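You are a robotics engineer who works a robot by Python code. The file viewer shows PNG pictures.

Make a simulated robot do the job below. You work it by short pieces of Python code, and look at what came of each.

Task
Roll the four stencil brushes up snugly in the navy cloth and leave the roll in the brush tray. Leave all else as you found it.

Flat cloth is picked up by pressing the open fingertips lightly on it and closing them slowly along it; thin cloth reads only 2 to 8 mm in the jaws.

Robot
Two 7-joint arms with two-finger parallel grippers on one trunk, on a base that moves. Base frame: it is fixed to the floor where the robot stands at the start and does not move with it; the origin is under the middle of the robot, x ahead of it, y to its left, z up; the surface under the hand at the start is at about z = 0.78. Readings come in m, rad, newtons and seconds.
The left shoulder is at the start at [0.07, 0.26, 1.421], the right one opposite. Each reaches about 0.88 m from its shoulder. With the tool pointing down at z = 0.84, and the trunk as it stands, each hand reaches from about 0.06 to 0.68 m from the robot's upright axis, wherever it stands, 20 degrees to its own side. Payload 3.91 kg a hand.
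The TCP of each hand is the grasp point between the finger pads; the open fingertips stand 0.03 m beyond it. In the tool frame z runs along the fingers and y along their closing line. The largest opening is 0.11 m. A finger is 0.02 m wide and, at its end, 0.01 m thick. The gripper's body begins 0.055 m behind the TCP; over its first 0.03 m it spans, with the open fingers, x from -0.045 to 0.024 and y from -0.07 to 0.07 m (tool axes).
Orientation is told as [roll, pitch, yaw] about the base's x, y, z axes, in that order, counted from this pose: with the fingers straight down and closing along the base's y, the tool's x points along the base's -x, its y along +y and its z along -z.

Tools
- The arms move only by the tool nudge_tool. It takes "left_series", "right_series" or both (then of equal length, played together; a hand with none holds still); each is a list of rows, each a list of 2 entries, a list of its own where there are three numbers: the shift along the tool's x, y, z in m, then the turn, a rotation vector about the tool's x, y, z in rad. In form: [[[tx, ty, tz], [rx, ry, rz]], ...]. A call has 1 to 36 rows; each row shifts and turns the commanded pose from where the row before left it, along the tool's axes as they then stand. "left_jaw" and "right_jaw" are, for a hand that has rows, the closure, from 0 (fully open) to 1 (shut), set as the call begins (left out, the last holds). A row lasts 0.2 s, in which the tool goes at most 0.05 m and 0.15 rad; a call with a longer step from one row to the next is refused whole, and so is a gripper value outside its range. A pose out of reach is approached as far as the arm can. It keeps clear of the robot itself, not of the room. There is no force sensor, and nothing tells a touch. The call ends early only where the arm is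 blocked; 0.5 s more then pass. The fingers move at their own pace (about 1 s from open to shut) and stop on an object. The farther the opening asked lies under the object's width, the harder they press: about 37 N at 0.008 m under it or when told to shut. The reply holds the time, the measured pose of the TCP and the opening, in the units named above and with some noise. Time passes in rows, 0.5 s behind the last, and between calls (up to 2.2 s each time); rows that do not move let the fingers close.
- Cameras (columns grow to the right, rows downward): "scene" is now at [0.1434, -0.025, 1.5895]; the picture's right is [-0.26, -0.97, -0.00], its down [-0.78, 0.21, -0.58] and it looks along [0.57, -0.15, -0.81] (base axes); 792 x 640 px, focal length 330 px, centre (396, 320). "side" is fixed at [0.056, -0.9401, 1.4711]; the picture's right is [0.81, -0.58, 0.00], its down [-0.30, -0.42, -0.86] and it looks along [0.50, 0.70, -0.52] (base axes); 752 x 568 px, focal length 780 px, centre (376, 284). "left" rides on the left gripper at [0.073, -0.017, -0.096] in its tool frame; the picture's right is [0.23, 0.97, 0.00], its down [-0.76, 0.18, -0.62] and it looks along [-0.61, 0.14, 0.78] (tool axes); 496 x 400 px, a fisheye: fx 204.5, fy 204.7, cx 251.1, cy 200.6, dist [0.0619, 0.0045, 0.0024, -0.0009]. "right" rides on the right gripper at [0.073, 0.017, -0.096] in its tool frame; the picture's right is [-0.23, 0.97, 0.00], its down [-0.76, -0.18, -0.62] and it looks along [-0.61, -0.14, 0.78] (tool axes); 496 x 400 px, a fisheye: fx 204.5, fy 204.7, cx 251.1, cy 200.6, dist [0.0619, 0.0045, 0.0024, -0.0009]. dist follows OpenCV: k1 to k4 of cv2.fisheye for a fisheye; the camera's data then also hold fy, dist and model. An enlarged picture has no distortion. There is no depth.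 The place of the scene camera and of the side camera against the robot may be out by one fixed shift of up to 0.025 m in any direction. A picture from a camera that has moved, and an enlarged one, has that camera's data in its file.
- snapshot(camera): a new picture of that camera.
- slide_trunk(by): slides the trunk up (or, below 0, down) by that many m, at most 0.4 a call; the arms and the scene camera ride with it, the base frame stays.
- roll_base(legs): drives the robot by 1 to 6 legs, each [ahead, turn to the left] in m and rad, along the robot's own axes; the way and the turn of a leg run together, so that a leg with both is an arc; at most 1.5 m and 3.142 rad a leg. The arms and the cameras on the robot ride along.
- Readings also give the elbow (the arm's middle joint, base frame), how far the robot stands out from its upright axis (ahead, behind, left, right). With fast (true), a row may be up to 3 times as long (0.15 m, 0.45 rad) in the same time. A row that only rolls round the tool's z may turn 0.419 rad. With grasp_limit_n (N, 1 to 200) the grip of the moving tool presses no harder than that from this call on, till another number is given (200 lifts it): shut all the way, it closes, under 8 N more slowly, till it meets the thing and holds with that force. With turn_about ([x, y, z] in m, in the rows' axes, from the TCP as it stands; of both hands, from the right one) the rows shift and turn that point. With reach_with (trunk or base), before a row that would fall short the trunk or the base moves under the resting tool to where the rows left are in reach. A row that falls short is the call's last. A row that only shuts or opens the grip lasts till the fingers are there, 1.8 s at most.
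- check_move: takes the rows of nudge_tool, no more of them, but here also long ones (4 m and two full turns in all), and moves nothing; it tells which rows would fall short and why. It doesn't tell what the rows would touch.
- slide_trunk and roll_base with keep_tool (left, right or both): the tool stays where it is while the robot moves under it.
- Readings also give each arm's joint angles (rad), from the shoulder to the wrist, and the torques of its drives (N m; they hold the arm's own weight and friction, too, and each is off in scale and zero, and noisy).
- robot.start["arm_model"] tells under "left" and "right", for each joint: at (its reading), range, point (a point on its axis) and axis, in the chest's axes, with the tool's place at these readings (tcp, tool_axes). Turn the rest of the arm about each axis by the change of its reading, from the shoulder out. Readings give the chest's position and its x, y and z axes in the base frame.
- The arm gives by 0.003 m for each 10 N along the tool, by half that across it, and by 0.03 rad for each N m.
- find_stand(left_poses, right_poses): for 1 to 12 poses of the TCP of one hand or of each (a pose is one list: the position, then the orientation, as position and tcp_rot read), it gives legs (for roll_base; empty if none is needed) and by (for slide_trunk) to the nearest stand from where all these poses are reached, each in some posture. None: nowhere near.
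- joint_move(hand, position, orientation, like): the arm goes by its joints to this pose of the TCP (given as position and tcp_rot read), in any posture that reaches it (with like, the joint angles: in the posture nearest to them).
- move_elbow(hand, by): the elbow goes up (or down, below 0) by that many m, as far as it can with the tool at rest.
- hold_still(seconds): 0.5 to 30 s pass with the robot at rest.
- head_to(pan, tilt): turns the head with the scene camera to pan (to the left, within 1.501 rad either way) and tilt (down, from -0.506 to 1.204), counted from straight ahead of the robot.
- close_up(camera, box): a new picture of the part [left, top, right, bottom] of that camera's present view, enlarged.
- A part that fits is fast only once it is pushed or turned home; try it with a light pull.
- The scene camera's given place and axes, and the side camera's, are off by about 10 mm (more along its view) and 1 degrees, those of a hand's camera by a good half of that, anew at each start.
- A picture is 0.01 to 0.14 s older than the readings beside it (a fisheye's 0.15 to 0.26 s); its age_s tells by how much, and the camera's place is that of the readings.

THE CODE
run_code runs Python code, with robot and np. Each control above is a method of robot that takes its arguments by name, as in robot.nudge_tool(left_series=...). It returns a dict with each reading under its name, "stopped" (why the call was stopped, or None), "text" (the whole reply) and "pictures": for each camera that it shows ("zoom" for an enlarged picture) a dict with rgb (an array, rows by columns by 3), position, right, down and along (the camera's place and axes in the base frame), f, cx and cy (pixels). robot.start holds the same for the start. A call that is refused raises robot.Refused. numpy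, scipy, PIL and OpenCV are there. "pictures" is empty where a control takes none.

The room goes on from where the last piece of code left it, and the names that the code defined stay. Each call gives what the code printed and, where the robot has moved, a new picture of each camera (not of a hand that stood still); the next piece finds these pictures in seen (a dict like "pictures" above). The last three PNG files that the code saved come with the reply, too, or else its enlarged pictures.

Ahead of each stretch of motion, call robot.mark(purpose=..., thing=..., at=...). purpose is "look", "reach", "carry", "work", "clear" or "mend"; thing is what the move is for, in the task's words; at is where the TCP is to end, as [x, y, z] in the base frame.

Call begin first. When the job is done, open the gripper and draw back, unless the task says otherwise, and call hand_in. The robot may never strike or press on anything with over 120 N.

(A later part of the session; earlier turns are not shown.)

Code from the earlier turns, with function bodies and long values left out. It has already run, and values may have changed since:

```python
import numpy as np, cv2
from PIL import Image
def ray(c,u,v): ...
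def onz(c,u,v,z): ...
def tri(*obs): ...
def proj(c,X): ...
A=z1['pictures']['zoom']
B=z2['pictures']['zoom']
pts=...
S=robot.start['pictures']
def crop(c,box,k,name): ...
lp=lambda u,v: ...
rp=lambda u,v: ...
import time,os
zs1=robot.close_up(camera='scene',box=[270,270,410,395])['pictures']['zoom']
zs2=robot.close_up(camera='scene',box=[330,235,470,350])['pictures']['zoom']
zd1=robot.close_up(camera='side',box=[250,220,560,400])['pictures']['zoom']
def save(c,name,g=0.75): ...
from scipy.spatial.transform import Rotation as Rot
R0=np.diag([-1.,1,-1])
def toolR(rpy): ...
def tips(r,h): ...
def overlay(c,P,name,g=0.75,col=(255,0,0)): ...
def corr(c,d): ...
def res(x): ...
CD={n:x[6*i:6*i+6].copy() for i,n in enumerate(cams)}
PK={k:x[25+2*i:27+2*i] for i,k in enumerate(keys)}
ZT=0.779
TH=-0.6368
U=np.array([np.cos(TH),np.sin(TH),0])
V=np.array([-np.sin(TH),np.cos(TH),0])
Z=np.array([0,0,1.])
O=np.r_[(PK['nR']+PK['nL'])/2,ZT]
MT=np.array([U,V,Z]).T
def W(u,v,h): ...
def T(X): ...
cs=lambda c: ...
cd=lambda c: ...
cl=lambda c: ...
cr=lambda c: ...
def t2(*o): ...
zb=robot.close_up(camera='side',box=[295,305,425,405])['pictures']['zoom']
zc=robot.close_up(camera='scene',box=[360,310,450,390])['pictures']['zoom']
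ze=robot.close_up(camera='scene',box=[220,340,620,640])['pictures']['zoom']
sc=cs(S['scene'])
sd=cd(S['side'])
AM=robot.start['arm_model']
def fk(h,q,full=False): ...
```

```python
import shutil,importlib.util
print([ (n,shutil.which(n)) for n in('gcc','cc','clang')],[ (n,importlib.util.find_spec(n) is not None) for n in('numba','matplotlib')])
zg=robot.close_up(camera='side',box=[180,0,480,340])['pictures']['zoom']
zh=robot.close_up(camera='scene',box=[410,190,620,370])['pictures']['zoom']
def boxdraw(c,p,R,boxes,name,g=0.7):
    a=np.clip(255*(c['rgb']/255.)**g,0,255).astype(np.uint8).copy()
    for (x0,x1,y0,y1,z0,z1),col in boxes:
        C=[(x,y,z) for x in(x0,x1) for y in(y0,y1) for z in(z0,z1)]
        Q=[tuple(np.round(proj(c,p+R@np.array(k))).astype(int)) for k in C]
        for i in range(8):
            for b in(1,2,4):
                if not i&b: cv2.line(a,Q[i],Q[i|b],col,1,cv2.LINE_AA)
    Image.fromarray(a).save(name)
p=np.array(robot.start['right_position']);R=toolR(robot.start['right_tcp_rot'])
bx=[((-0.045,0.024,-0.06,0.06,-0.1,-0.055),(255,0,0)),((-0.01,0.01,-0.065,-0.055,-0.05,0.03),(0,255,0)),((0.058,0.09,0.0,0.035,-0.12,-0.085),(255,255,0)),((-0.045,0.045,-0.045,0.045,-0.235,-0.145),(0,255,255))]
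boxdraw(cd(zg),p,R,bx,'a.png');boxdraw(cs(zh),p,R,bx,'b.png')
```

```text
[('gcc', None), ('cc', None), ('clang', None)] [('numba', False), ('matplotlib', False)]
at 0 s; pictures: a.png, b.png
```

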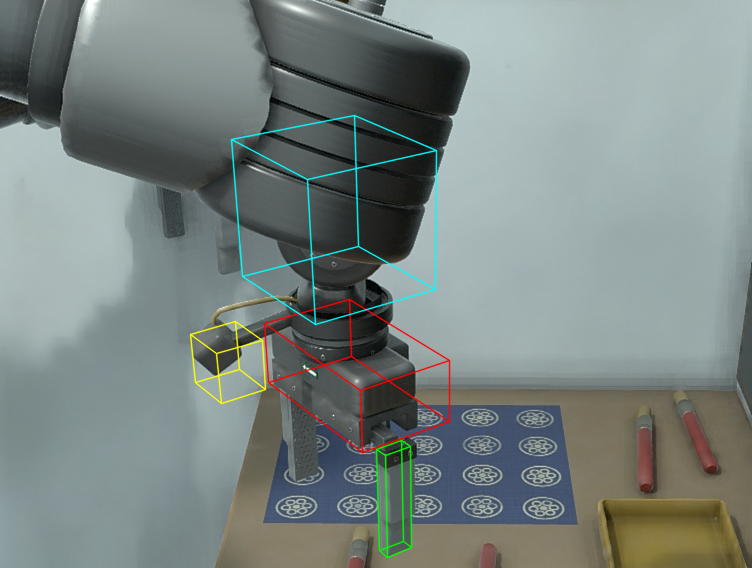

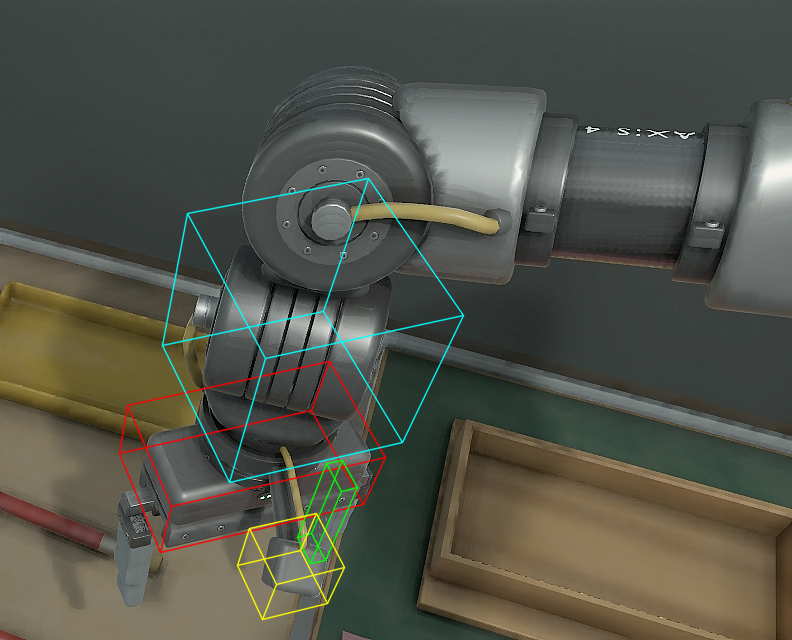

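```python
src=r'''
import numpy as np, cv2
from scipy.linalg import cho_factor,cho_solve
class Sim:
    def __init__(s,discs,N=25,L=0.3,t=0.001,mc=0.015,md=0.02,mu=None,EI=2e-6,r=0.00775,roll=5e-5):
        s.N=N;s.l=L/(N-1);s.t=t;s.r=r;s.nd=len(discs);s.roll=roll
        s.mu=dict(floor=0.7,cd=0.7,dd=0.5,cc=0.7,f=1.0);s.mu.update(mu or {})
        s.n=2*N+3*s.nd
        s.x=np.zeros(s.n);s.x[0:2*N:2]=np.linspace(0,L,N);s.x[1:2*N:2]=t
        for i,d in enumerate(discs): s.x[2*N+3*i:2*N+3*i+2]=d
        s.v=np.zeros(s.n);s.M=np.r_[np.full(2*N,mc/N),np.tile([md,md,0.5*md],s.nd)]
        s.g=np.zeros(s.n);s.g[1:2*N:2]=-9.81;s.g[2*N+1::3]=-9.81
        s.kb=EI/s.l**3;D=np.zeros((N-2,N))
        for i in range(N-2):D[i,i:i+3]=[1,-2,1]
        s.Kb=np.zeros((s.n,s.n));s.Kb[:2*N,:2*N]=s.kb*np.kron(D.T@D,np.eye(2))
        s.ke=2e4;s.kc=5e3;s.h=0.005;s.fing=[];s.pin=None;s.lam={};s.F=0
        s.I,s.Jx=np.nonzero(np.abs(np.arange(N)[:,None]-(np.arange(N-1)[None]+0.5))>1)
    def P(s):return s.x[:2*s.N].reshape(-1,2)
    def Dc(s):return s.x[2*s.N:].reshape(-1,3)
    def contacts(s,new):
        N=s.N;P=s.P();D=s.Dc();C=[];m=0.0015
        def add(key,gap,n,terms,mu,rots=(),mv=None):
            C.append((key,gap,n,terms,mu,rots,mv))
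        up=np.array([0,1.])
        for i in np.nonzero(P[:,1]-s.t<m)[0]:add(('f',i),P[i,1]-s.t,up,[(2*i,1)],s.mu['floor'])
        E=P[1:]-P[:-1];E2=(E*E).sum(1)
        for k in range(s.nd):
            b=2*N+3*k;c=D[k,:2]
            if c[1]-s.r<m:add(('df',k),c[1]-s.r,up,[(b,1)],s.mu['floor'],[b+2])
            a=np.clip(((c-P[:-1])*E).sum(1)/E2,0,1);d=c-P[:-1]-a[:,None]*E;dn=np.linalg.norm(d,axis=1)
            for j in np.nonzero(dn-s.r-s.t<m)[0]:
                add(('dc',k,j),dn[j]-s.r-s.t,d[j]/dn[j],[(b,1),(2*j,a[j]-1),(2*j+2,-a[j])],s.mu['cd'],[b+2])
            for k2 in range(k):
                d=c-D[k2,:2];dn=np.linalg.norm(d)
                if dn-2*s.r<m:add(('dd',k,k2),dn-2*s.r,d/dn,[(b,1),(2*N+3*k2,-1)],s.mu['dd'],[b+2,2*N+3*k2+2])
        I,J=s.I,s.Jx;a=np.clip(((P[I]-P[J])*E[J]).sum(1)/E2[J],0,1);d=P[I]-P[J]-a[:,None]*E[J];dn=np.linalg.norm(d,axis=1)+1e-12
        for q in np.nonzero(dn-2*s.t<m*2)[0]:
            i,j=I[q],J[q];add(('cc',i,j),dn[q]-2*s.t,d[q]/dn[q],[(2*i,1),(2*j,a[q]-1),(2*j+2,-a[q])],s.mu['cc'])
        al=np.array([0,.25,.5,.75]);SP=np.r_[(P[:-1,None]+al[None,:,None]*E[:,None]).reshape(-1,2),P[-1:],D[:,:2]]
        ns=4*(N-1)+1
        for fi,(fo,fn) in enumerate(zip(s.fing,new)):
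            if fo is None or fn is None:continue
            cx,cz,th,hw,hl=fo;R=np.array([[np.cos(th),np.sin(th)],[-np.sin(th),np.cos(th)]]);R2=np.array([[np.cos(fn[2]),np.sin(fn[2])],[-np.sin(fn[2]),np.cos(fn[2])]])
            q=(SP-[cx,cz])@R;rr=0.0015;e=np.abs(q)-[hw-rr,hl-rr];ep=np.maximum(e,0);dn=np.linalg.norm(ep,axis=1)
            ins=dn<1e-9;nl=ep/(dn[:,None]+1e-12);nl[ins]=np.where((e[ins,0]>e[ins,1])[:,None],[1,0],[0,1]);dn=np.where(ins,e.max(1),dn)-rr
            nw=(nl*np.sign(q))@R.T;mv=q@R2.T+fn[:2]-SP
            gap=dn-np.r_[np.full(ns,s.t),np.full(s.nd,s.r)]
            for i in np.nonzero(gap<m)[0]:
                if i<ns:
                    j=min(i//4,N-2);aa=(i-4*j)/4
                    if s.pin is not None and j+aa<=s.pin[0]+0.3:continue
                    add(('g',fi,i),gap[i],nw[i],[(2*j,1-aa),(2*j+2,aa)],s.mu['f'],(),mv[i])
                else:
                    b=2*N+3*(i-ns);add(('g',fi,i),gap[i],nw[i],[(b,1)],s.mu['f'],[b+2],mv[i])
        nc=len(C);Jn=np.zeros((nc,s.n));Jt=np.zeros((nc,s.n));g=np.zeros(nc);gt=np.zeros(nc);mu=np.zeros(nc);keys=[]
        for i,(key,gap,n,terms,m_,rots,mv) in enumerate(C):
            t0,t1=n[1],-n[0]
            for b,w in terms:
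                Jn[i,b]+=w*n[0];Jn[i,b+1]+=w*n[1];Jt[i,b]+=w*t0;Jt[i,b+1]+=w*t1
            for b in rots:Jt[i,b]-=1
            g[i]=gap;mu[i]=m_;keys.append(key)
            if mv is not None:g[i]-=n@mv;gt[i]=-(t0*mv[0]+t1*mv[1])
        return Jn,Jt,g,gt,mu,keys
    def step(s,new=None,pin=None):
        new=new or [];N=s.N;h=s.h
        if len(new)!=len(s.fing):s.fing=new
        s.pin=pin
        Jn,Jt,g,gt,mu,keys=s.contacts(new)
        lam=np.array([s.lam.get(k,0) for k in keys])
        d0=h*s.v*0.98+h*h*s.g;Mh=s.M/h**2;eps=2e-6
        ri=np.arange(2*N+2,s.n,3);rf=s.roll/s.r*s.M[ri-1]*9.81
        def En(d,grad=False):
            x=s.x+d;P=x[:2*N].reshape(-1,2);E=P[1:]-P[:-1];ln=np.sqrt((E*E).sum(1));e=ln-s.l
            gn=np.minimum(g+Jn@d,0);ut=gt+Jt@d;sq=np.sqrt(ut*ut+eps*eps);kx=s.Kb@x;sr=np.sqrt(d[ri]**2+eps*eps)
            val=.5*(Mh*(d-d0)**2).sum()+.5*s.ke*(e*e).sum()+.5*x@kx+.5*s.kc*(gn*gn).sum()+(fr*sq).sum()+(rf*sr).sum()
            if pin is not None:
                dp=P[pin[0]]-pin[1];val+=.5*2e3*dp@dp
            if not grad:return val
            G=Mh*(d-d0)+kx+s.kc*Jn.T@gn+Jt.T@(fr*ut/sq);G[ri]+=rf*d[ri]/sr
            u=E/ln[:,None];Je=np.zeros((N-1,s.n));Jp=np.zeros((N-1,s.n));ii=np.arange(N-1)
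            Je[ii,2*ii]=-u[:,0];Je[ii,2*ii+1]=-u[:,1];Je[ii,2*ii+2]=u[:,0];Je[ii,2*ii+3]=u[:,1]
            Jp[ii,2*ii]=u[:,1];Jp[ii,2*ii+1]=-u[:,0];Jp[ii,2*ii+2]=-u[:,1];Jp[ii,2*ii+3]=u[:,0]
            G+=s.ke*Je.T@e;a=gn<0
            H=np.diag(Mh)+s.Kb+s.ke*Je.T@Je+(Jp.T*(s.ke*np.maximum(e,0)/ln))@Jp+s.kc*Jn[a].T@Jn[a]+(Jt.T*(fr/sq))@Jt
            H[ri,ri]+=rf/sr
            if pin is not None:
                b=2*pin[0];G[b:b+2]+=2e3*dp;H[b,b]+=2e3;H[b+1,b+1]+=2e3
            return val,G,H
        d=h*s.v
        for outer in range(2):
            fr=mu*lam
            for it in range(8):
                val,G,H=En(d,True);p=-np.linalg.solve(H,G);a=1.
                while En(d+a*p)>val and a>1e-3:a*=.4
                d=d+a*p
                if np.abs(p).max()<1e-6:break
            lam=0.4*lam+0.6*(-s.kc*np.minimum(g+Jn@d,0))
        s.lam=dict(zip(keys,lam));s.F=sum(l for k,l in s.lam.items() if k[0]=='g')
        s.x=s.x+d;s.v=d/h;s.fing=new
    def draw(s,x0=-0.02,w=0.2,hh=0.09,k=2000,txt=''):
        im=np.full((int(hh*k),int(w*k),3),255,np.uint8);f=lambda p:(int((p[0]-x0)*k),int((hh-0.004-p[1])*k))
        cv2.line(im,f((x0,0)),f((1,0)),(150,100,50),1)
        for d in s.Dc():cv2.circle(im,f(d),int(s.r*k),(200,30,30),1,cv2.LINE_AA)
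        P=s.P()
        for a,b in zip(P[:-1],P[1:]):cv2.line(im,f(a),f(b),(20,30,160),2,cv2.LINE_AA)
        cv2.circle(im,f(P[0]),3,(0,160,0),-1)
        for fo in s.fing:
            if fo is None:continue
            cx,cz,th,hw,hl=fo;R=np.array([[np.cos(th),np.sin(th)],[-np.sin(th),np.cos(th)]])
            cv2.polylines(im,[np.array([f(R@np.array([a*hw,b*hl])+[cx,cz]) for a,b in((-1,-1),(1,-1),(1,1),(-1,1))])],True,(90,90,90),1,cv2.LINE_AA)
        cv2.putText(im,txt,(2,12),cv2.FONT_HERSHEY_SIMPLEX,0.4,(0,0,0),1);cv2.rectangle(im,(0,0),(im.shape[1]-1,im.shape[0]-1),(200,200,200),1)
        return im
def fingers(u,h,th,w):
    # tip centre (u,h); th>0: hand leans forward (+u)
    up=np.array([np.sin(th),np.cos(th)]);y=np.array([np.cos(th),-np.sin(th)])
    return [np.r_[np.array([u,h])+sg*(w/2+0.005)*y+0.04*up,th,0.005,0.04] for sg in(-1,1)]
def play(s,wps,pinned=False,shots=None,mk=fingers,**kw):
    # wps: (u,h,th,w,dur)
    for a,b in zip(wps[:-1],wps[1:]):
        n=max(1,int(b[4]/s.h));a=np.array(a[:4]);bb=np.array(b[:4]);Fm=0
        for i in range(n):
            q=a+(bb-a)*(i+1)/n
            s.step(mk(*q),(0,q[:2]+[0,0.0]) if pinned else None);Fm=max(Fm,s.F)
        if shots is not None and len(b)>5:shots.append(s.draw(txt='%s F%.1f'%(b[5],Fm),**kw))
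'''
open('sim2d.py','w').write(src)
import sys;sys.path.insert(0,'.')
import sim2d,importlib;importlib.reload(sim2d)
from sim2d import Sim,play,fingers
rows=[]
t0=time.time()
for mu in (dict(dd=0.3,cd=0.5),dict(dd=0.6,cd=0.8),dict(dd=1.0,cd=1.0,floor=1.0)):
    s=Sim([(0.035+0.024*i,0.00975) for i in range(4)],mu=mu)
    sh=[]
    play(s,[(0,0.001,0,0.003,0),(0.01,0.03,0,0.003,0.4),(0.05,0.06,0,0.003,0.6,'a'),(0.10,0.065,0,0.003,0.6,'b'),(0.13,0.045,0,0.003,0.5,'c'),(0.145,0.02,0,0.003,0.5,'d')],True,sh,k=1500,w=0.22)
    rows.append(np.hstack(sh));print(time.time()-t0)
Image.fromarray(np.vstack(rows)).save('a.png')
```

```text
2.5656373500823975
5.345460653305054
8.459909677505493
at 0 s; pictures: a.png
```

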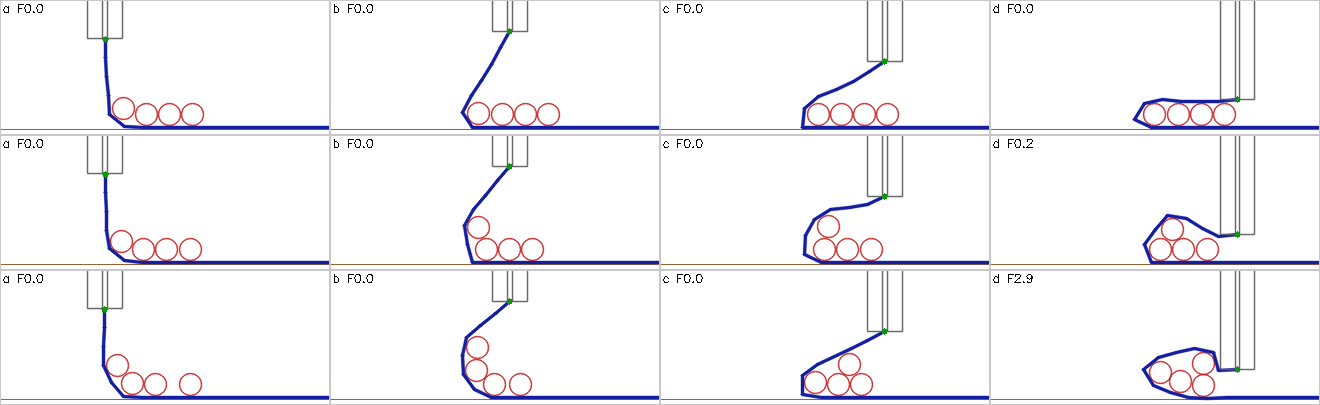

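```python
import copy
def bundle(s):
    D=s.Dc();return D[:,0].min()-s.r,D[:,0].max()+s.r,D[:,1].max()+s.r
def winding(s):
    P=s.P()-s.Dc()[:,:2].mean(0);a=np.unwrap(np.arctan2(P[:,1],P[:,0]));return (a[-1]-a[0])/2/np.pi
def fold(mu,sh,endu=0.145,endh=0.012,**kw):
    s=Sim([(0.035+0.024*i,0.00975) for i in range(4)],mu=mu,**kw)
    play(s,[(0,0.001,0,0.003,0),(0.01,0.03,0,0.003,0.4),(0.05,0.06,0,0.003,0.6),(0.10,0.065,0,0.003,0.6),(0.13,0.045,0,0.003,0.5),(endu,0.02,0,0.003,0.5),(endu-0.005,endh,0,0.003,0.3,'fold')],True,sh,**DK(s))
    play(s,[(endu-0.005,endh,0,0.003,0),(endu-0.003,endh,0,0.008,0.2),(endu,0.07,0,0.008,0.5,'rel')],False,sh,**DK(s))
    return s
def DK(s,x0=0.04): return dict(k=1200,w=0.14,x0=x0,hh=0.075)
def lowest(th,w): return (w/2+0.01)*abs(np.sin(th))
def GT(s,sh,th0=-0.4,th1=1.0,Flim=3,wmin=0.034,adv=0.02,clear=0.004):
    a,b,top=bundle(s);c=(a+b)/2;w0=(b-a)+0.022;x0=c-0.06
    # come down
    def tip(cu,ch,th,dep): return cu-dep*np.sin(th),ch-dep*np.cos(th)
    h=lowest(th0,w0)+clear
    up=np.array([np.sin(th0),np.cos(th0)])
    u=c+(h-0.017)*np.tan(th0)
    s.fing=[]
    play(s,[(u+0.05*up[0],h+0.05*up[1],th0,w0,0),(u,h,th0,w0,0.3)])
    w=w0
    def sq(): 
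        return min(sum(l for k,l in s.lam.items() if k[0]=='g' and k[1]==i) for i in(0,1))
    def upd(w):
        f=sq()
        return max(wmin,w-0.0002) if f<0.7*Flim else (w+0.00005 if f>1.3*Flim else w)
    for i in range(260):
        w=upd(w);h=lowest(th0,w)+clear;u=c+(h-0.017)*np.tan(th0);s.step(fingers(u,h,th0,w))
    sh.append(s.draw(txt='w%.0f'%(w*1e3),**DK(s,x0)))
    cen=np.array([u,h])+up*0.006
    n=250
    for i in range(n):
        f=(i+1)/n;th=th0+(th1-th0)*f;w=upd(w)
        cu=cen[0]+adv*f;ch=max(cen[1]+(0.02-cen[1])*f,lowest(th,w)+0.006*np.cos(th)+0.003)
        u,h=tip(cu,ch,th,0.006);s.step(fingers(u,h,th,w))
    sh.append(s.draw(txt='turn',**DK(s,x0)))
    up=np.array([np.sin(th),np.cos(th)]);y=np.array([np.cos(th),-np.sin(th)]);p=np.array([u,h]);p1=p-y*0.005;p2=p1+0.05*up
    play(s,[(u,h,th,w,0),(*p1,th,w+0.01,0.2),(*p2,th,w+0.01,0.5)])
    for i in range(40):s.step([])
    sh.append(s.draw(txt='W%.2f'%winding(s),**DK(s,x0)))
MUS=(dict(dd=0.3,cd=0.5),dict(dd=0.6,cd=0.8),dict(dd=1.0,cd=1.0,floor=1.0))
rows=[];t0=time.time();SS=[]
for mu in MUS:
    sh=[];s=fold(mu,sh);SS.append(copy.deepcopy(s))
    GT(s,sh,th0=0);GT(s,sh)
    rows.append(np.hstack(sh));print(time.time()-t0)
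Image.fromarray(np.vstack(rows)).save('a.png')
```

```text
11.169131994247437
20.104917287826538
27.836302757263184
at 0 s; pictures: a.png
```

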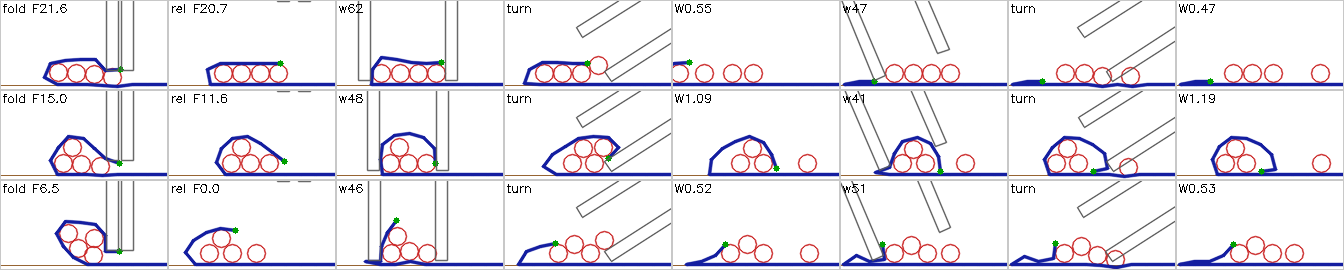

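```python
src2=r'''
import numpy as np,copy
from sim2d import *
def bundle(s):
    D=s.Dc();return D[:,0].min()-s.r,D[:,0].max()+s.r,D[:,1].max()+s.r
def winding(s):
    P=s.P()-s.Dc()[:,:2].mean(0);a=np.unwrap(np.arctan2(P[:,1],P[:,0]));return (a[-1]-a[0])/2/np.pi
def shot(s,sh,txt=''):
    a,b,_=bundle(s);sh.append(s.draw(txt=txt,k=1250,w=0.13,x0=(a+b)/2-0.06,hh=0.065))
def go(s,a,b,dur,pin=False,mk=fingers):
    a=np.array(a,float);b=np.array(b,float);n=max(1,int(dur/s.h));Fm=0
    for i in range(n):
        q=a+(b-a)*(i+1)/n;s.step(mk(*q),(0,q[:2]) if pin else None);Fm=max(Fm,s.F)
    s.Fm=Fm;return b
def idle(s,t=0.2):
    for i in range(int(t/s.h)):s.step([])
def fold(ph,sh,first=0.035,pitch=0.024,back=0.008,reach=0.13):
    s=Sim([(first+pitch*i,0.00975) for i in range(4)],**ph)
    q=(0,0.001,0,0.003)
    for b,d in(((0.01,0.03),0.3),((0.05,0.06),0.5),((0.10,0.065),0.5),((reach,0.045),0.4)):q=go(s,q,(*b,0,0.003),d,True)
    for i in range(150):
        f=bundle(s)[1];tu=f+0.016
        du=np.clip(tu-q[0],0,0.0005);dh=-0.0004 if (q[1]>0.022 or q[0]>f+0.013) else 0
        q=go(s,q,(q[0]+du,max(0.005,q[1]+dh),0,0.003),s.h,True)
    q=go(s,q,(q[0]-back,q[1],0,0.003),0.3,True);shot(s,sh,'fold %.0f'%(q[0]*1e3))
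    q=go(s,q,(q[0]+0.003,q[1],0,0.008),0.1);q=go(s,q,(q[0]+0.01,0.05,0,0.008),0.3);idle(s);shot(s,sh,'rel')
    return s
def pad(u,h,th,w):
    up=np.array([np.sin(th),np.cos(th)]);return [np.r_[np.array([u,h])+0.04*up,th,0.01,0.04]]
def drag(s,sh,L=0.09,F=1.5,off=0.006):
    a,b,top=bundle(s);u=a+off;h=top+0.012;s.fing=[]
    for i in range(200):
        h-=0.0002;s.step(pad(u,h,0,0))
        if s.F>F:break
    for i in range(int(L/0.0004)):
        u+=0.0004;h+=np.clip((s.F-F)*0.00006,-0.0002,0.0002);s.step(pad(u,h,0,0))
        if u>bundle(s)[1]:break
    shot(s,sh,'drag h%.0f'%(h*1e3));go(s,(u,h,0,0),(u+0.01,h+0.03,0,0),0.2,mk=pad);idle(s);shot(s,sh,'W%.2f'%winding(s))
PH=[dict(mu=dict(dd=0.3,cd=0.5)),dict(mu=dict(dd=0.6,cd=0.8)),dict(mu=dict(dd=1.0,cd=1.0,floor=1.0,cc=1.0)),
    dict(mu=dict(dd=0.6,cd=0.8),EI=1e-7,N=21),dict(mu=dict(dd=0.6,cd=0.8),EI=1e-5,N=31),dict(mu=dict(dd=0.4,cd=0.6,cc=0.4,floor=0.5),EI=3e-7,N=31)]
'''
open('ops.py','w').write(src2)
import ops;importlib.reload(ops)
def grid(rows,name='a.png'):
    n=max(len(r) for r in rows);Image.fromarray(np.vstack([np.hstack(r+[np.full_like(r[0],255)]*(n-len(r))) for r in rows])).save(name)
rows=[];t0=time.time();SS=[]
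for ph in ops.PH:
    sh=[];s=ops.fold(ph,sh);SS.append(copy.deepcopy(s))
    for k in range(3):ops.drag(s,sh)
    rows.append(sh)
print(time.time()-t0);grid(rows)
```

```text
60.13014221191406
at 0 s; pictures: a.png
```

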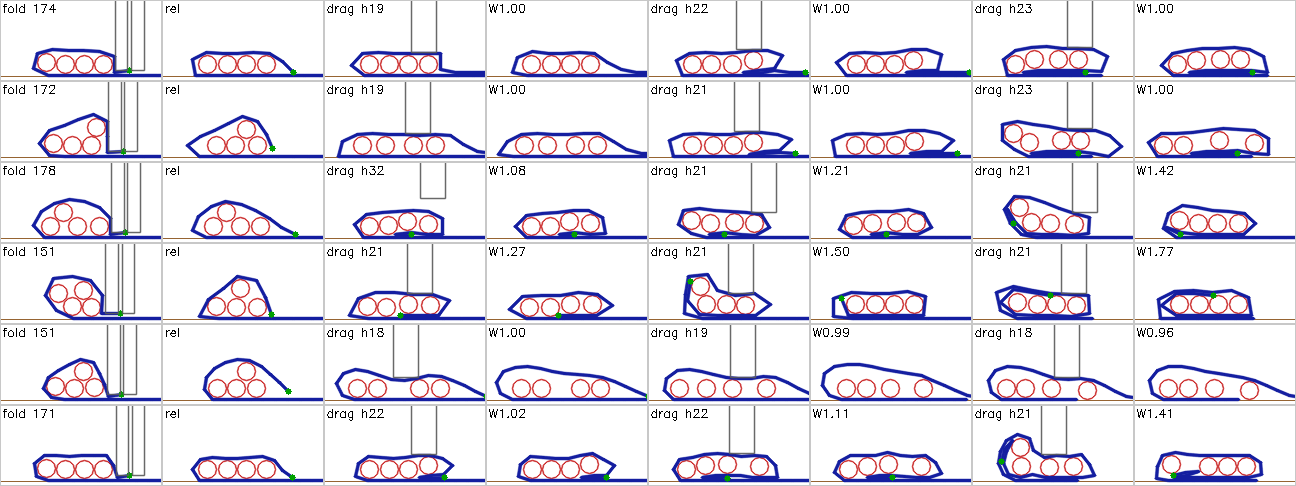

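```python
src3=src2+r'''
def sqf(s): return min(sum(l for k,l in s.lam.items() if k[0]=='g' and k[1]==i) for i in(0,1))
def front_tip_pose(fu,fh,th,w):
    # pose of tip centre such that lowest finger corner is at height fh and front finger inner corner at u=fu
    y=np.array([np.cos(th),-np.sin(th)])
    h=fh+(w/2+0.01)*abs(np.sin(th));u=fu-w/2*y[0]
    return (u,h,th,w)
def sqtip(s,sh,th1=1.05,Flim=15,wmin=0.036,fh=0.005,adv=0.015,th0=0,out=0.006,rise=0.0):
    a,b,top=bundle(s);P=s.P();a=min(a,P[P[:,1]>0.004,0].min());w=(b-a)+0.014;ru=a-0.004;s.fing=[]
    q=go(s,(ru+w/2,0.05,0,w),(ru+w/2,fh,0,w),0.3)
    def upd(w):
        f=sqf(s)
        return max(wmin,w-0.0002) if f<0.8*Flim else (w+0.00003 if f>1.3*Flim else w)
    w00=w
    for i in range(300):
        w=upd(w);s.step(fingers(ru+0.3*(w00-w)+w/2,fh,0,w))
        if w<=wmin:break
    shot(s,sh,'w%.0f F%.0f'%(w*1e3,sqf(s)));fu=ru+0.3*(w00-w)+w;n=220
    for i in range(n):
        f=(i+1)/n;w=upd(w);q=front_tip_pose(fu+adv*f,fh+rise*f,th1*f,w);s.step(fingers(*q))
    shot(s,sh,'w%.0f F%.0f'%(w*1e3,sqf(s)))
    th=th1;up=np.array([np.sin(th),np.cos(th)]);y=np.array([np.cos(th),-np.sin(th)]);p=np.array(q[:2]);p1=p-y*out/2;p2=p1+0.045*up
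    q=go(s,q,(*p1,th,w+out),0.15);go(s,q,(*p2,th,w+out),0.5);idle(s,0.3);shot(s,sh,'W%.2f'%winding(s))
'''
open('ops.py','w').write(src3);importlib.reload(ops)
rows=[];t0=time.time()
for s0 in SS:
    sh=[];s=copy.deepcopy(s0);ops.shot(s,sh)
    for k in range(2):ops.sqtip(s,sh)
    rows.append(sh)
print(time.time()-t0);grid(rows)
```

```text
Traceback (most recent call last):
  File "code16", line 26, in <module>
    open('ops.py','w').write(src3);importlib.reload(ops)
                                   ~~~~~~~~~~~~~~~~^^^^^
ImportError: module ops not in sys.modules
at 0 s; pictures: none, as the robot has not moved
```

```python
import types
def load(code):
    m=types.ModuleType('m');exec(code,m.__dict__);return m
ops=load(src3)
rows=[];t0=time.time()
for s0 in SS:
    sh=[];s=copy.deepcopy(s0);ops.shot(s,sh)
    for k in range(2):ops.sqtip(s,sh)
    rows.append(sh)
print(time.time()-t0);grid(rows)
```

```text
36.37310791015625
at 0 s; pictures: a.png
```

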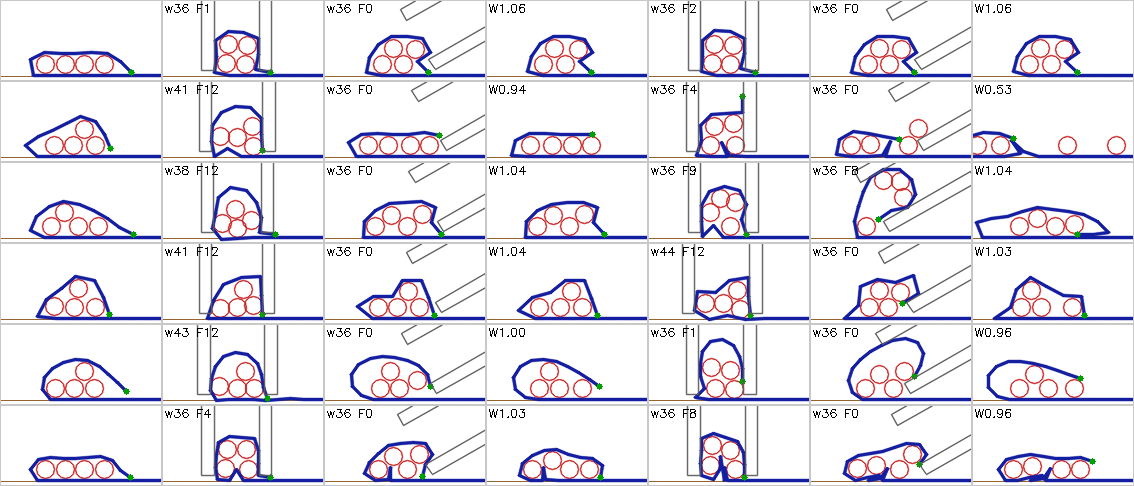

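```python
src4=src3+r'''
from scipy.spatial import ConvexHull
def girth(s):
    D=s.Dc()[:,:2];h=ConvexHull(D+np.random.randn(4,2)*1e-6);return h.area+2*np.pi*s.r
def shot(s,sh,txt=''):
    a,b,_=bundle(s);sh.append(s.draw(txt=txt+' G%.0f'%(girth(s)*1e3),k=1250,w=0.13,x0=(a+b)/2-0.065,hh=0.065))
def path(s,pts,node,speed=0.12):
    s.fing=[]
    for a,b in zip(pts[:-1],pts[1:]):
        a=np.array(a);b=np.array(b);n=max(1,int(np.linalg.norm(b-a)/speed/s.h))
        for i in range(n):s.step([],(node,a+(b-a)*(i+1)/n))
def taut_path(s,node,dirn,ang_end,ext=0.0,speed=0.15):
    pass
def letter(ph,sh,pre=False,first=0.04,reach=0.145,pull=0.0):
    if pre:
        d=0.0156;u0=0.085;s=Sim([(u0,0.00975),(u0+d,0.00975),(u0+2*d,0.00975),(u0+1.5*d,0.00975+0.0136)],**ph);idle(s,0.4)
        path(s,[(0,0.001),(0.01,0.035),(0.04,0.068),(0.08,0.08),(0.115,0.062),(0.13,0.035),(0.132,0.02)],0)
    else:
        s=Sim([(first+0.026*i,0.00975) for i in range(4)],**ph)
        path(s,[(0,0.001),(0.01,0.035),(0.05,0.07),(0.10,0.075),(reach-0.015,0.055),(reach,0.03),(reach,0.022)],0)
    idle(s,0.3);shot(s,sh,'f1')
    P=s.P();N=s.N;e=P[-1].copy();a,b,top=bundle(s)
    piv=np.array([b-0.01,0.004]);L=e[0]-piv[0]
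    pts=[tuple(e),(e[0]-0.02,0.03),(piv[0]+0.6*L,0.42*L),(piv[0]+0.1*L,0.75*L),(piv[0]-0.3*L,0.85*L)]
    path(s,pts,N-1,0.2);shot(s,sh,'up')
    # come down until taut (geometric estimate)
    wrap=np.pi*0.009+0.012
    Lr=L-wrap+pull;c=np.array([b-0.016,top-0.003])
    pts=[pts[-1]]+[tuple(c+Lr*np.array([-np.cos(t),np.sin(t)])) for t in(0.9,0.6,0.3,0.0,-0.15)]
    path(s,pts,N-1,0.15);idle(s,0.3);shot(s,sh,'W%.2f'%winding(s))
    return s
'''
ops=load(src4)
rows=[];t0=time.time();SL=[]
for ph in ops.PH:
    sh=[]
    SL.append((ops.letter(ph,sh,False),ops.letter(ph,sh,True)))
    rows.append(sh)
print(time.time()-t0);grid(rows)
```

```text
39.83867931365967
at 0 s; pictures: a.png
```

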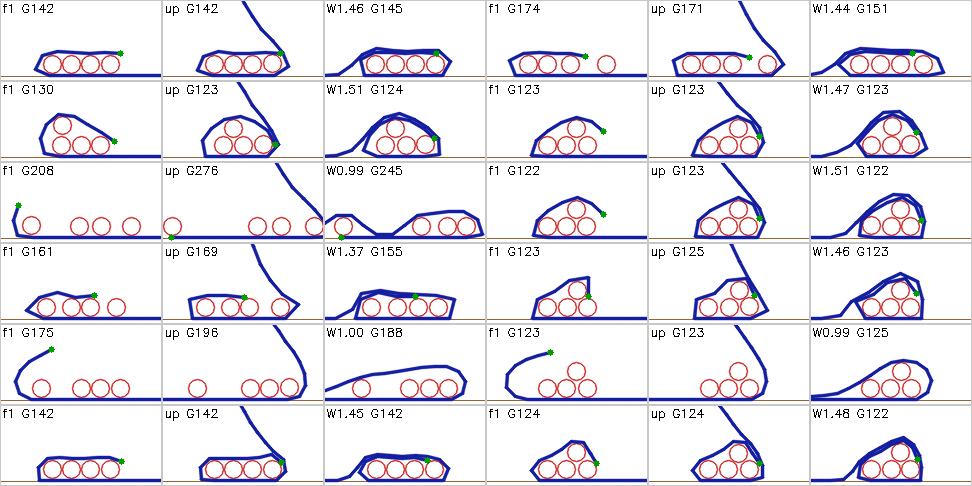

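```python
def _rot(a,t):
    K=np.array([[0,-a[2],a[1]],[a[2],0,-a[0]],[-a[1],a[0],0]]);return np.eye(3)+np.sin(t)*K+(1-np.cos(t))*K@K
ZP={h:fk(h,np.zeros(7),True) for h in('left','right')}
def fk(h,q,full=False):
    p0,R0_,P0,A0=ZP[h];R=np.eye(3);t=np.zeros(3);P=np.zeros((7,3));Ax=np.zeros((7,3))
    for i in range(7):
        P[i]=R@P0[i]+t;Ax[i]=R@A0[i];Ri=_rot(A0[i],q[i]);t=t+R@(P0[i]-Ri@P0[i]);R=R@Ri
    return (R@p0+t,R@R0_,P,Ax) if full else (R@p0+t,R@R0_)
RNG=np.array(AM['left']['range'])
def ik(h,p,R,q0,qn=None,it=80):
    q=np.array(q0,float);qn=np.array(q0 if qn is None else qn,float)
    for k in range(it):
        pc,Rc,P,Ax=fk(h,q,True);e=np.r_[p-pc,0.3*Rot.from_matrix(R@Rc.T).as_rotvec()]
        J=np.vstack([np.cross(Ax,pc-P).T,0.3*Ax.T]);Ji=J.T@np.linalg.inv(J@J.T+1e-5*np.eye(6))
        lim=np.maximum(0,RNG[:,0]+0.12-q)-np.maximum(0,q-RNG[:,1]+0.12)
        dq=Ji@e+(np.eye(7)-Ji@J)@((0.1*(qn-q)+1.0*lim) if k<it-15 else 0*q)
        m=np.abs(dq).max();q=np.clip(q+dq*min(1,0.3/max(m,1e-9)),RNG[:,0],RNG[:,1])
    return q,np.linalg.norm(e)
def TR(tilt=0,lean=0,yaw=0):
    """tool axes in base frame. closing along u, camera to -v. tilt>0: hand leans to +u; lean>0: hand leans to -v; yaw about vertical"""
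    Rb=np.array([-V,-U,-Z]).T
    return _rot(Z,yaw)@_rot(V,tilt)@_rot(U,lean)@Rb
def chest(st):
    u,v,hd,z=st;c=W(u,v,0);c[2]=z;return c,_rot(Z,TH+hd)
QN={'left':[0.5,0.1,0,1.3,0,-1.6,1.3],'right':[0.7,0.2,-0.5,1.2,0,-1.5,1.2]}
def test(st,poses,pr=True):
    c,Rc=chest(st);out=[]
    for n,h,pos,o in poses:
        q,e=ik(h,Rc.T@(W(*pos)-c),Rc.T@TR(*o),QN[h]);_,_,P,_=fk(h,q,True)
        mg=np.minimum(q-RNG[:,0],RNG[:,1]-q);el=T(c+Rc@P[3]);out.append((q,e))
        if pr:print(f'{n:8s}{h[0]} err {e:.4f} margin {mg.min():.2f} j{mg.argmin()+1} q',np.round(q,2),'elbow',np.round(el,2),'w5',np.round(T(c+Rc@P[4]),2))
    return out
picks=[('b4','left',(0.438,0.05,0.032),(-0.15,0,0)),('b3','left',(0.381,0.015,0.032),(0,0,0)),('b2','left',(0.207,-0.25,0.032),(0,0,0)),('b1','left',(0.093,-0.225,0.032),(0,0,0)),('place','left',(0.2,0,0.034),(0,0,0)),('tray','left',(0.38,-0.25,0.04),(0,0,0))]
two=[('far','left',(0.29,0.075,0.03),(0,0,0)),('far','right',(0.29,-0.085,0.03),(0,0,0)),('near','left',(0.01,0.075,0.03),(0,0,0)),('near','right',(0.01,-0.085,0.03),(0,0,0)),('top','left',(0.18,0.075,0.19),(0,0,0)),('top','right',(0.18,-0.085,0.19),(0,0,0))]
for st in[(-0.25,-0.30,-0.1,1.27),(-0.25,-0.30,0.4,1.29)]:
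    print(st);test(st,picks if st[2]<0.2 else two)
st=(-0.25,-0.28,0.15,1.25);print(st);test(st,picks+two)
```

```text
(-0.25, -0.3, -0.1, 1.27)
b4      l err 0.0000 margin 0.47 j6 q [ 0.66  0.15  0.24  1.01  0.05 -1.54  1.34] elbow [ 0.1  -0.01  0.22] w5 [0.33 0.03 0.21]
b3      l err 0.0000 margin 0.23 j6 q [ 0.56  0.12  0.15  1.21  0.1  -1.78  1.38] elbow [ 0.07 -0.02  0.19] w5 [0.31 0.   0.21]
b2      l err 0.0000 margin 0.03 j6 q [ 0.23 -0.05 -0.48  1.74  0.15 -1.97  2.01] elbow [-0.05 -0.09  0.13] w5 [ 0.14 -0.22  0.19]
b1      l err 0.0093 margin 0.00 j6 q [-0.03  0.04 -0.54  2.08  0.03 -2.01  2.18] elbow [-0.14 -0.05  0.11] w5 [ 0.04 -0.19  0.19]
place   l err 0.0053 margin 0.00 j6 q [ 0.08  0.06  0.17  1.93  0.1  -2.01  1.4 ] elbow [-0.09 -0.03  0.12] w5 [ 0.13 -0.01  0.19]
tray    l err 0.0000 margin 0.23 j2 q [ 0.66 -0.17 -0.27  1.03  0.25 -1.72  1.74] elbow [ 0.09 -0.14  0.22] w5 [ 0.3  -0.24  0.22]
(-0.25, -0.3, 0.4, 1.29)
far     l err 0.0000 margin 0.26 j2 q [ 0.73 -0.15 -0.16  0.83  0.02 -1.57  1.37] elbow [-0.01  0.02  0.25] w5 [0.21 0.06 0.22]
far     r err 0.0000 margin 0.19 j2 q [ 0.78 -0.22 -0.33  0.71 -0.98 -1.47  0.19] elbow [ 0.14 -0.32  0.27] w5 [ 0.3  -0.16  0.23]
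near    l err 0.0000 margin 0.05 j6 q [-0.04  0.   -0.05  1.99 -0.   -1.96  1.22] elbow [-0.27 -0.03  0.13] w5 [-0.06  0.05  0.19]
near    r err 0.0000 margin 0.10 j2 q [ 0.1  -0.31 -0.71  1.58 -0.53 -1.9   0.09] elbow [-0.08 -0.37  0.16] w5 [ 0.02 -0.16  0.2 ]
top     l err 0.1024 margin 0.00 j6 q [ 0.55 -0.09 -0.15  1.74 -0.   -2.01  1.34] elbow [-0.07  0.02  0.21] w5 [0.12 0.06 0.34]
top     r err 0.0844 margin 0.00 j6 q [ 0.49 -0.38 -0.44  1.64 -0.15 -2.01 -0.48] elbow [ 0.03 -0.3   0.22] w5 [ 0.15 -0.14  0.34]
(-0.25, -0.28, 0.15, 1.25)
b4      l err 0.0000 margin 0.35 j2 q [ 0.96 -0.05 -0.01  0.53  0.04 -1.33  1.42] elbow [0.11 0.02 0.28] w5 [0.33 0.04 0.23]
b3      l err 0.0000 margin 0.32 j2 q [ 0.79 -0.08 -0.09  0.87  0.08 -1.66  1.46] elbow [ 0.07 -0.    0.23] w5 [0.3  0.01 0.22]
b2      l err 0.0000 margin 0.07 j6 q [ 0.37 -0.24 -0.68  1.49  0.16 -1.93  1.98] elbow [-0.05 -0.1   0.14] w5 [ 0.14 -0.22  0.19]
b1      l err 0.0209 margin 0.00 j6 q [ 0.13 -0.1  -0.76  1.9   0.04 -2.01  2.15] elbow [-0.14 -0.06  0.1 ] w5 [ 0.04 -0.19  0.19]
place   l err 0.0090 margin 0.00 j6 q [ 0.27 -0.02 -0.15  1.77  0.05 -2.01  1.52] elbow [-0.09 -0.    0.11] w5 [ 0.13 -0.    0.19]
tray    l err 0.0427 margin 0.00 j2 q [ 0.98 -0.4  -0.28  0.37  0.01 -1.42  1.94] elbow [ 0.1  -0.12  0.3 ] w5 [ 0.31 -0.19  0.23]
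far     l err 0.0000 margin 0.13 j6 q [ 0.51  0.02 -0.    1.36  0.05 -1.88  1.37] elbow [-0.01  0.03  0.16] w5 [0.22 0.06 0.2 ]
far     r err 0.0324 margin 0.00 j2 q [ 0.9  -0.4  -0.43  0.5  -0.71 -1.44 -0.12] elbow [ 0.12 -0.33  0.28] w5 [ 0.29 -0.18  0.22]
near    l err 0.0303 margin 0.00 j6 q [-0.19  0.01  0.15  2.27  0.08 -2.01  1.2 ] elbow [-0.26 -0.01  0.09] w5 [-0.05  0.05  0.18]
near    r err 0.0000 margin 0.01 j2 q [ 0.11 -0.39 -0.88  1.57 -0.42 -1.97 -0.1 ] elbow [-0.11 -0.35  0.14] w5 [ 0.   -0.16  0.19]
top     l err 0.2207 margin 0.00 j6 q [ 0.52  0.05  0.04  2.11  0.03 -2.01  1.35] elbow [-0.01  0.04  0.16] w5 [0.13 0.06 0.35]
top     r err 0.0840 margin 0.00 j2 q [ 0.59 -0.4  -0.65  1.48  0.02 -2.01 -0.65] elbow [ 0.04 -0.33  0.2 ] w5 [ 0.17 -0.17  0.31]
at 0 s; pictures: none, as the robot has not moved
```

```python
def rpy(R): return Rot.from_matrix(R@R0.T).as_euler('xyz')
r=robot.check_move(left_series=[[[0.1,-0.2,0.1],[0,0,-0.9]]]);print(r)
r=robot.find_stand(left_poses=[list(W(*p))+list(rpy(TR(*o))) for n,h,p,o in two if h=='left'],right_poses=[list(W(*p))+list(rpy(TR(*o))) for n,h,p,o in two if h=='right']);print(r)
r=robot.find_stand(left_poses=[list(W(*p))+list(rpy(TR(*o))) for n,h,p,o in picks]);print(r)
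print([m for m in dir(robot) if not m.startswith('_')])
```

```text
{'stopped': None, 'text': "left hand would fall short: row 1 (row 1: the arm would meet the robot's body; short by 0.087 m and 0.314 rad; another posture of the arm reaches the last pose; with reach_with the robot looks for a place from which the rows are in reach)", 'left hand would fall short': "row 1 (row 1: the arm would meet the robot's body; short by 0.087 m and 0.314 rad; another posture of the arm reaches the last pose; with reach_with the robot looks for a place from which the rows are in reach)", 'pictures': {}}
{'stopped': None, 'text': 'legs: [[0.375, 0.0], [0.0, -0.262]]\nby: -0.1', 'legs': [[0.375, 0.0], [0.0, -0.262]], 'by': -0.1, 'pictures': {}}
{'stopped': None, 'text': 'legs: [[0.0, -0.464], [0.3354, 0.0], [0.0, -0.059]]\nby: -0.2', 'legs': [[0.0, -0.464], [0.3354, 0.0], [0.0, -0.059]], 'by': -0.2, 'pictures': {}}
['Refused', 'start']
at 0 s; pictures: scene, side
```

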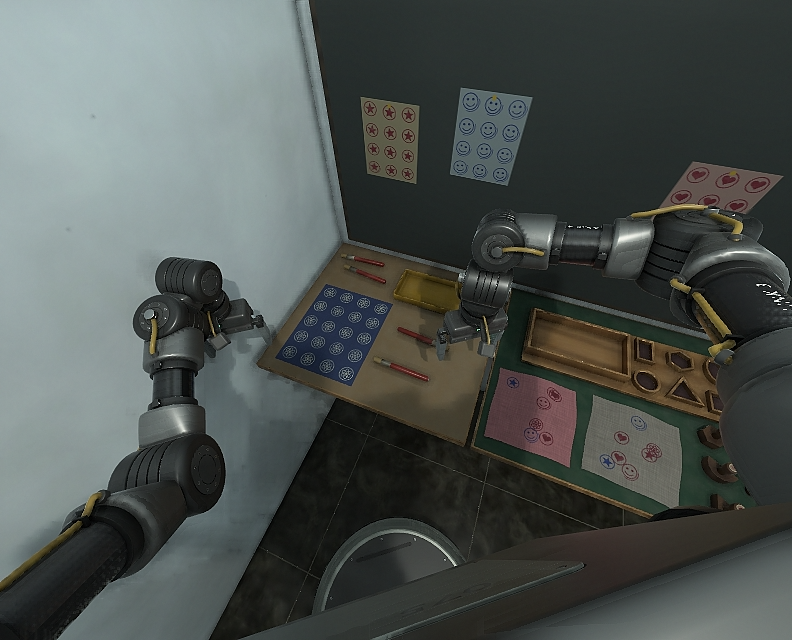

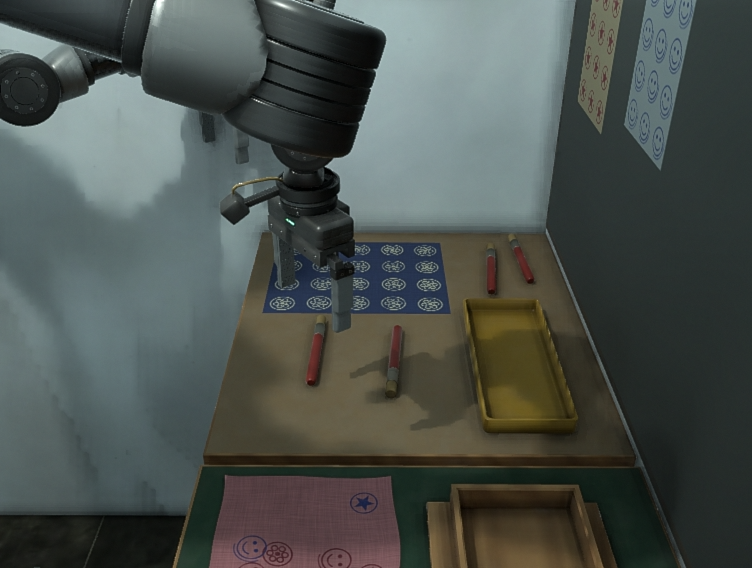

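```python
for uv in[(583,567),(400,605),(240,639),(700,520),(791,503)]: print('body bound at table height',onz(sc,*uv,0.78))
def pose(u,v,h,tilt=0,lean=0,yaw=0):
    "pose by fingertip centre in the table frame"
    R=TR(tilt,lean,yaw);return W(u,v,h)-0.03*R[:,2],R
def rows_of(start,poses):
    p,R=start;out=[]
    for p1,R1 in poses:
        out.append([list(map(float,R.T@(p1-p))),list(map(float,Rot.from_matrix(R.T@R1).as_rotvec()))]);p,R=p1,R1
    return out
def meas(r,h): return np.array(r[h+'_position']),toolR(r[h+'_tcp_rot'])
def virt(st,ps):
    c,Rc=chest(st);c0=np.array(robot.start['chest position'])
    return [(c0+Rc.T@(p-c),Rc.T@R) for p,R in ps]
def chk(st,Ls=None,Rs=None):
    kw={}
    if Ls:kw['left_series']=rows_of(meas(robot.start,'left'),virt(st,Ls))
    if Rs:kw['right_series']=rows_of(meas(robot.start,'right'),virt(st,Rs))
    return robot.check_move(**kw)['text']
LN=0.25
def foldseq(v,lean):
    return [pose(0.28,v,0.08,0,lean),pose(0.28,v,0,0,lean),pose(0.26,v,0.05,-0.2,lean),pose(0.2,v,0.04,-0.7,lean),pose(0.15,v,0.08,-0.4,lean),pose(0.02,v,0.06,0,lean),pose(0.02,v,0,0,lean),pose(0.07,v,0.09,-0.1,lean),pose(0.2,v,0.15,-0.2,lean),pose(0.28,v,0.09,-0.1,lean),pose(0.30,v,0.01,0,lean)]
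Lp=[pose(0.38,0.015,0.08),pose(0.381,0.015,0.004),pose(0.36,0.01,0.05),pose(0.2,0,0.04),pose(0.2,0,0.005),pose(0.22,0,0.06),pose(0.42,0.04,0.05,-0.15),pose(0.438,0.04,0.005,-0.15),pose(0.4,0.04,0.05),pose(0.2,0,0.02)]
Rp=[pose(0.21,-0.25,0.1),pose(0.207,-0.25,0.004),pose(0.2,-0.22,0.05),pose(0.19,0,0.04),pose(0.19,0,0.004),pose(0.19,-0.03,0.06),pose(0.093,-0.225,0.05),pose(0.093,-0.225,0.004),pose(0.1,-0.2,0.05),pose(0.2,0,0.03)]
for u,v,hd in[(-0.19,-0.28,0.26),(-0.19,-0.28,0.15),(-0.19,-0.31,0.3)]:
    print('==',u,v,hd)
    print(' pickL',chk((u,v,hd,1.32),Ls=Lp));print(' pickR',chk((u,v,hd,1.32),Rs=Rp))
    for z in(1.36,1.41):
        print(' foldL',z,chk((u,v,hd,z),Ls=foldseq(0.07,0)));print(' foldR',z,chk((u,v,hd,z),Rs=foldseq(-0.08,LN)))
```

```text
body bound at table height [ 0.0436 -0.3922  0.78  ]
body bound at table height [ 0.0812 -0.0291  0.78  ]
body bound at table height [0.1102 0.2618 0.78  ]
body bound at table height [ 0.0504 -0.6741  0.78  ]
body bound at table height [ 0.0263 -0.8858  0.78  ]
== -0.19 -0.28 0.26
 pickL every row is in reach
 pickR right hand would fall short: row 4, 5, 6, 10 (row 4: the arm would meet the robot's body; short by 0.04 m and 0.0 rad; no clear posture reaches the last pose from here; it does with the tool turned by [0.244, -0.07, 0.0] rad about the base axes; with reach_with the robot looks for a place from which the rows are in reach)
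 foldL 1.36 left hand would fall short: row 5, 6, 7, 8, 9, 10, 11 (row 5: joint 5, 7 at its end (1 is at the shoulder); short by 0.012 m and 0.052 rad; another posture of the arm reaches the last pose; with reach_with the robot looks for a place from which the rows are in reach)
 foldR 1.36 every row is in reach
 foldL 1.41 left hand would fall short: row 6, 7, 8, 9, 10, 11 (row 6: joint 5, 7 at its end (1 is at the shoulder); short by 0.09 m and 0.297 rad; another posture of the arm reaches the last pose; with reach_with the robot looks for a place from which the rows are in reach)
 foldR 1.41 every row is in reach
== -0.19 -0.28 0.15
 pickL left hand would fall short: row 6 (row 6: joint 6 at its end (1 is at the shoulder); short by 0.008 m and 0.0 rad; another posture of the arm reaches the last pose; with reach_with the robot looks for a place from which the rows are in reach)
 pickR right hand would fall short: row 4, 5, 6, 7, 10 (row 4: the arm would meet the robot's body; short by 0.084 m and 0.0 rad; no clear posture reaches the last pose from here; it does with the tool turned by [0.524, -0.07, 0.0] rad about the base axes; with reach_with the robot looks for a place from which the rows are in reach)
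 foldL 1.36 left hand would fall short: row 5, 6, 7, 8, 9, 10, 11 (row 5: joint 5, 7 at its end (1 is at the shoulder); short by 0.012 m and 0.052 rad; another posture of the arm reaches the last pose; with reach_with the robot looks for a place from which the rows are in reach)
 foldR 1.36 right hand would fall short: row 9, 10 (row 9: the arm would meet the other arm; short by 0.094 m and 0.07 rad; another posture of the arm reaches the last pose; with reach_with the robot looks for a place from which the rows are in reach)
 foldL 1.41 left hand would fall short: row 6, 7, 8, 9, 10, 11 (row 6: joint 5, 7 at its end (1 is at the shoulder); short by 0.089 m and 0.297 rad; another posture of the arm reaches the last pose; with reach_with the robot looks for a place from which the rows are in reach)
 foldR 1.41 right hand would fall short: row 2, 7, 11 (row 2: the arm would meet the robot's body; short by 0.035 m and 0.0 rad; the last pose is in reach with the trunk moved by -0.1 m; with reach_with the robot looks for a place from which the rows are in reach)
== -0.19 -0.31 0.3
 pickL every row is in reach
 pickR right hand would fall short: row 4, 5, 6, 10 (row 4: joint 2 at its end (1 is at the shoulder); short by 0.053 m and 0.0 rad; no clear posture reaches the last pose from here; it does with the tool turned by [0.244, -0.07, 0.0] rad about the base axes; with reach_with the robot looks for a place from which the rows are in reach)
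 foldL 1.36 left hand would fall short: row 5, 6, 7, 8, 9, 10, 11 (row 5: joint 5, 7 at its end (1 is at the shoulder); short by 0.01 m and 0.052 rad; another posture of the arm reaches the last pose; with reach_with the robot looks for a place from which the rows are in reach)
 foldR 1.36 every row is in reach
 foldL 1.41 left hand would fall short: row 6, 7, 8, 9, 10, 11 (row 6: joint 5, 7 at its end (1 is at the shoulder); short by 0.085 m and 0.279 rad; another posture of the arm reaches the last pose; with reach_with the robot looks for a place from which the rows are in reach)
 foldR 1.41 right hand would fall short: row 11 (row 11: the arm would meet the robot's body; short by 0.005 m and 0.0 rad; another posture of the arm reaches the last pose; with reach_with the robot looks for a place from which the rows are in reach)
at 0 s; pictures: scene, side
```

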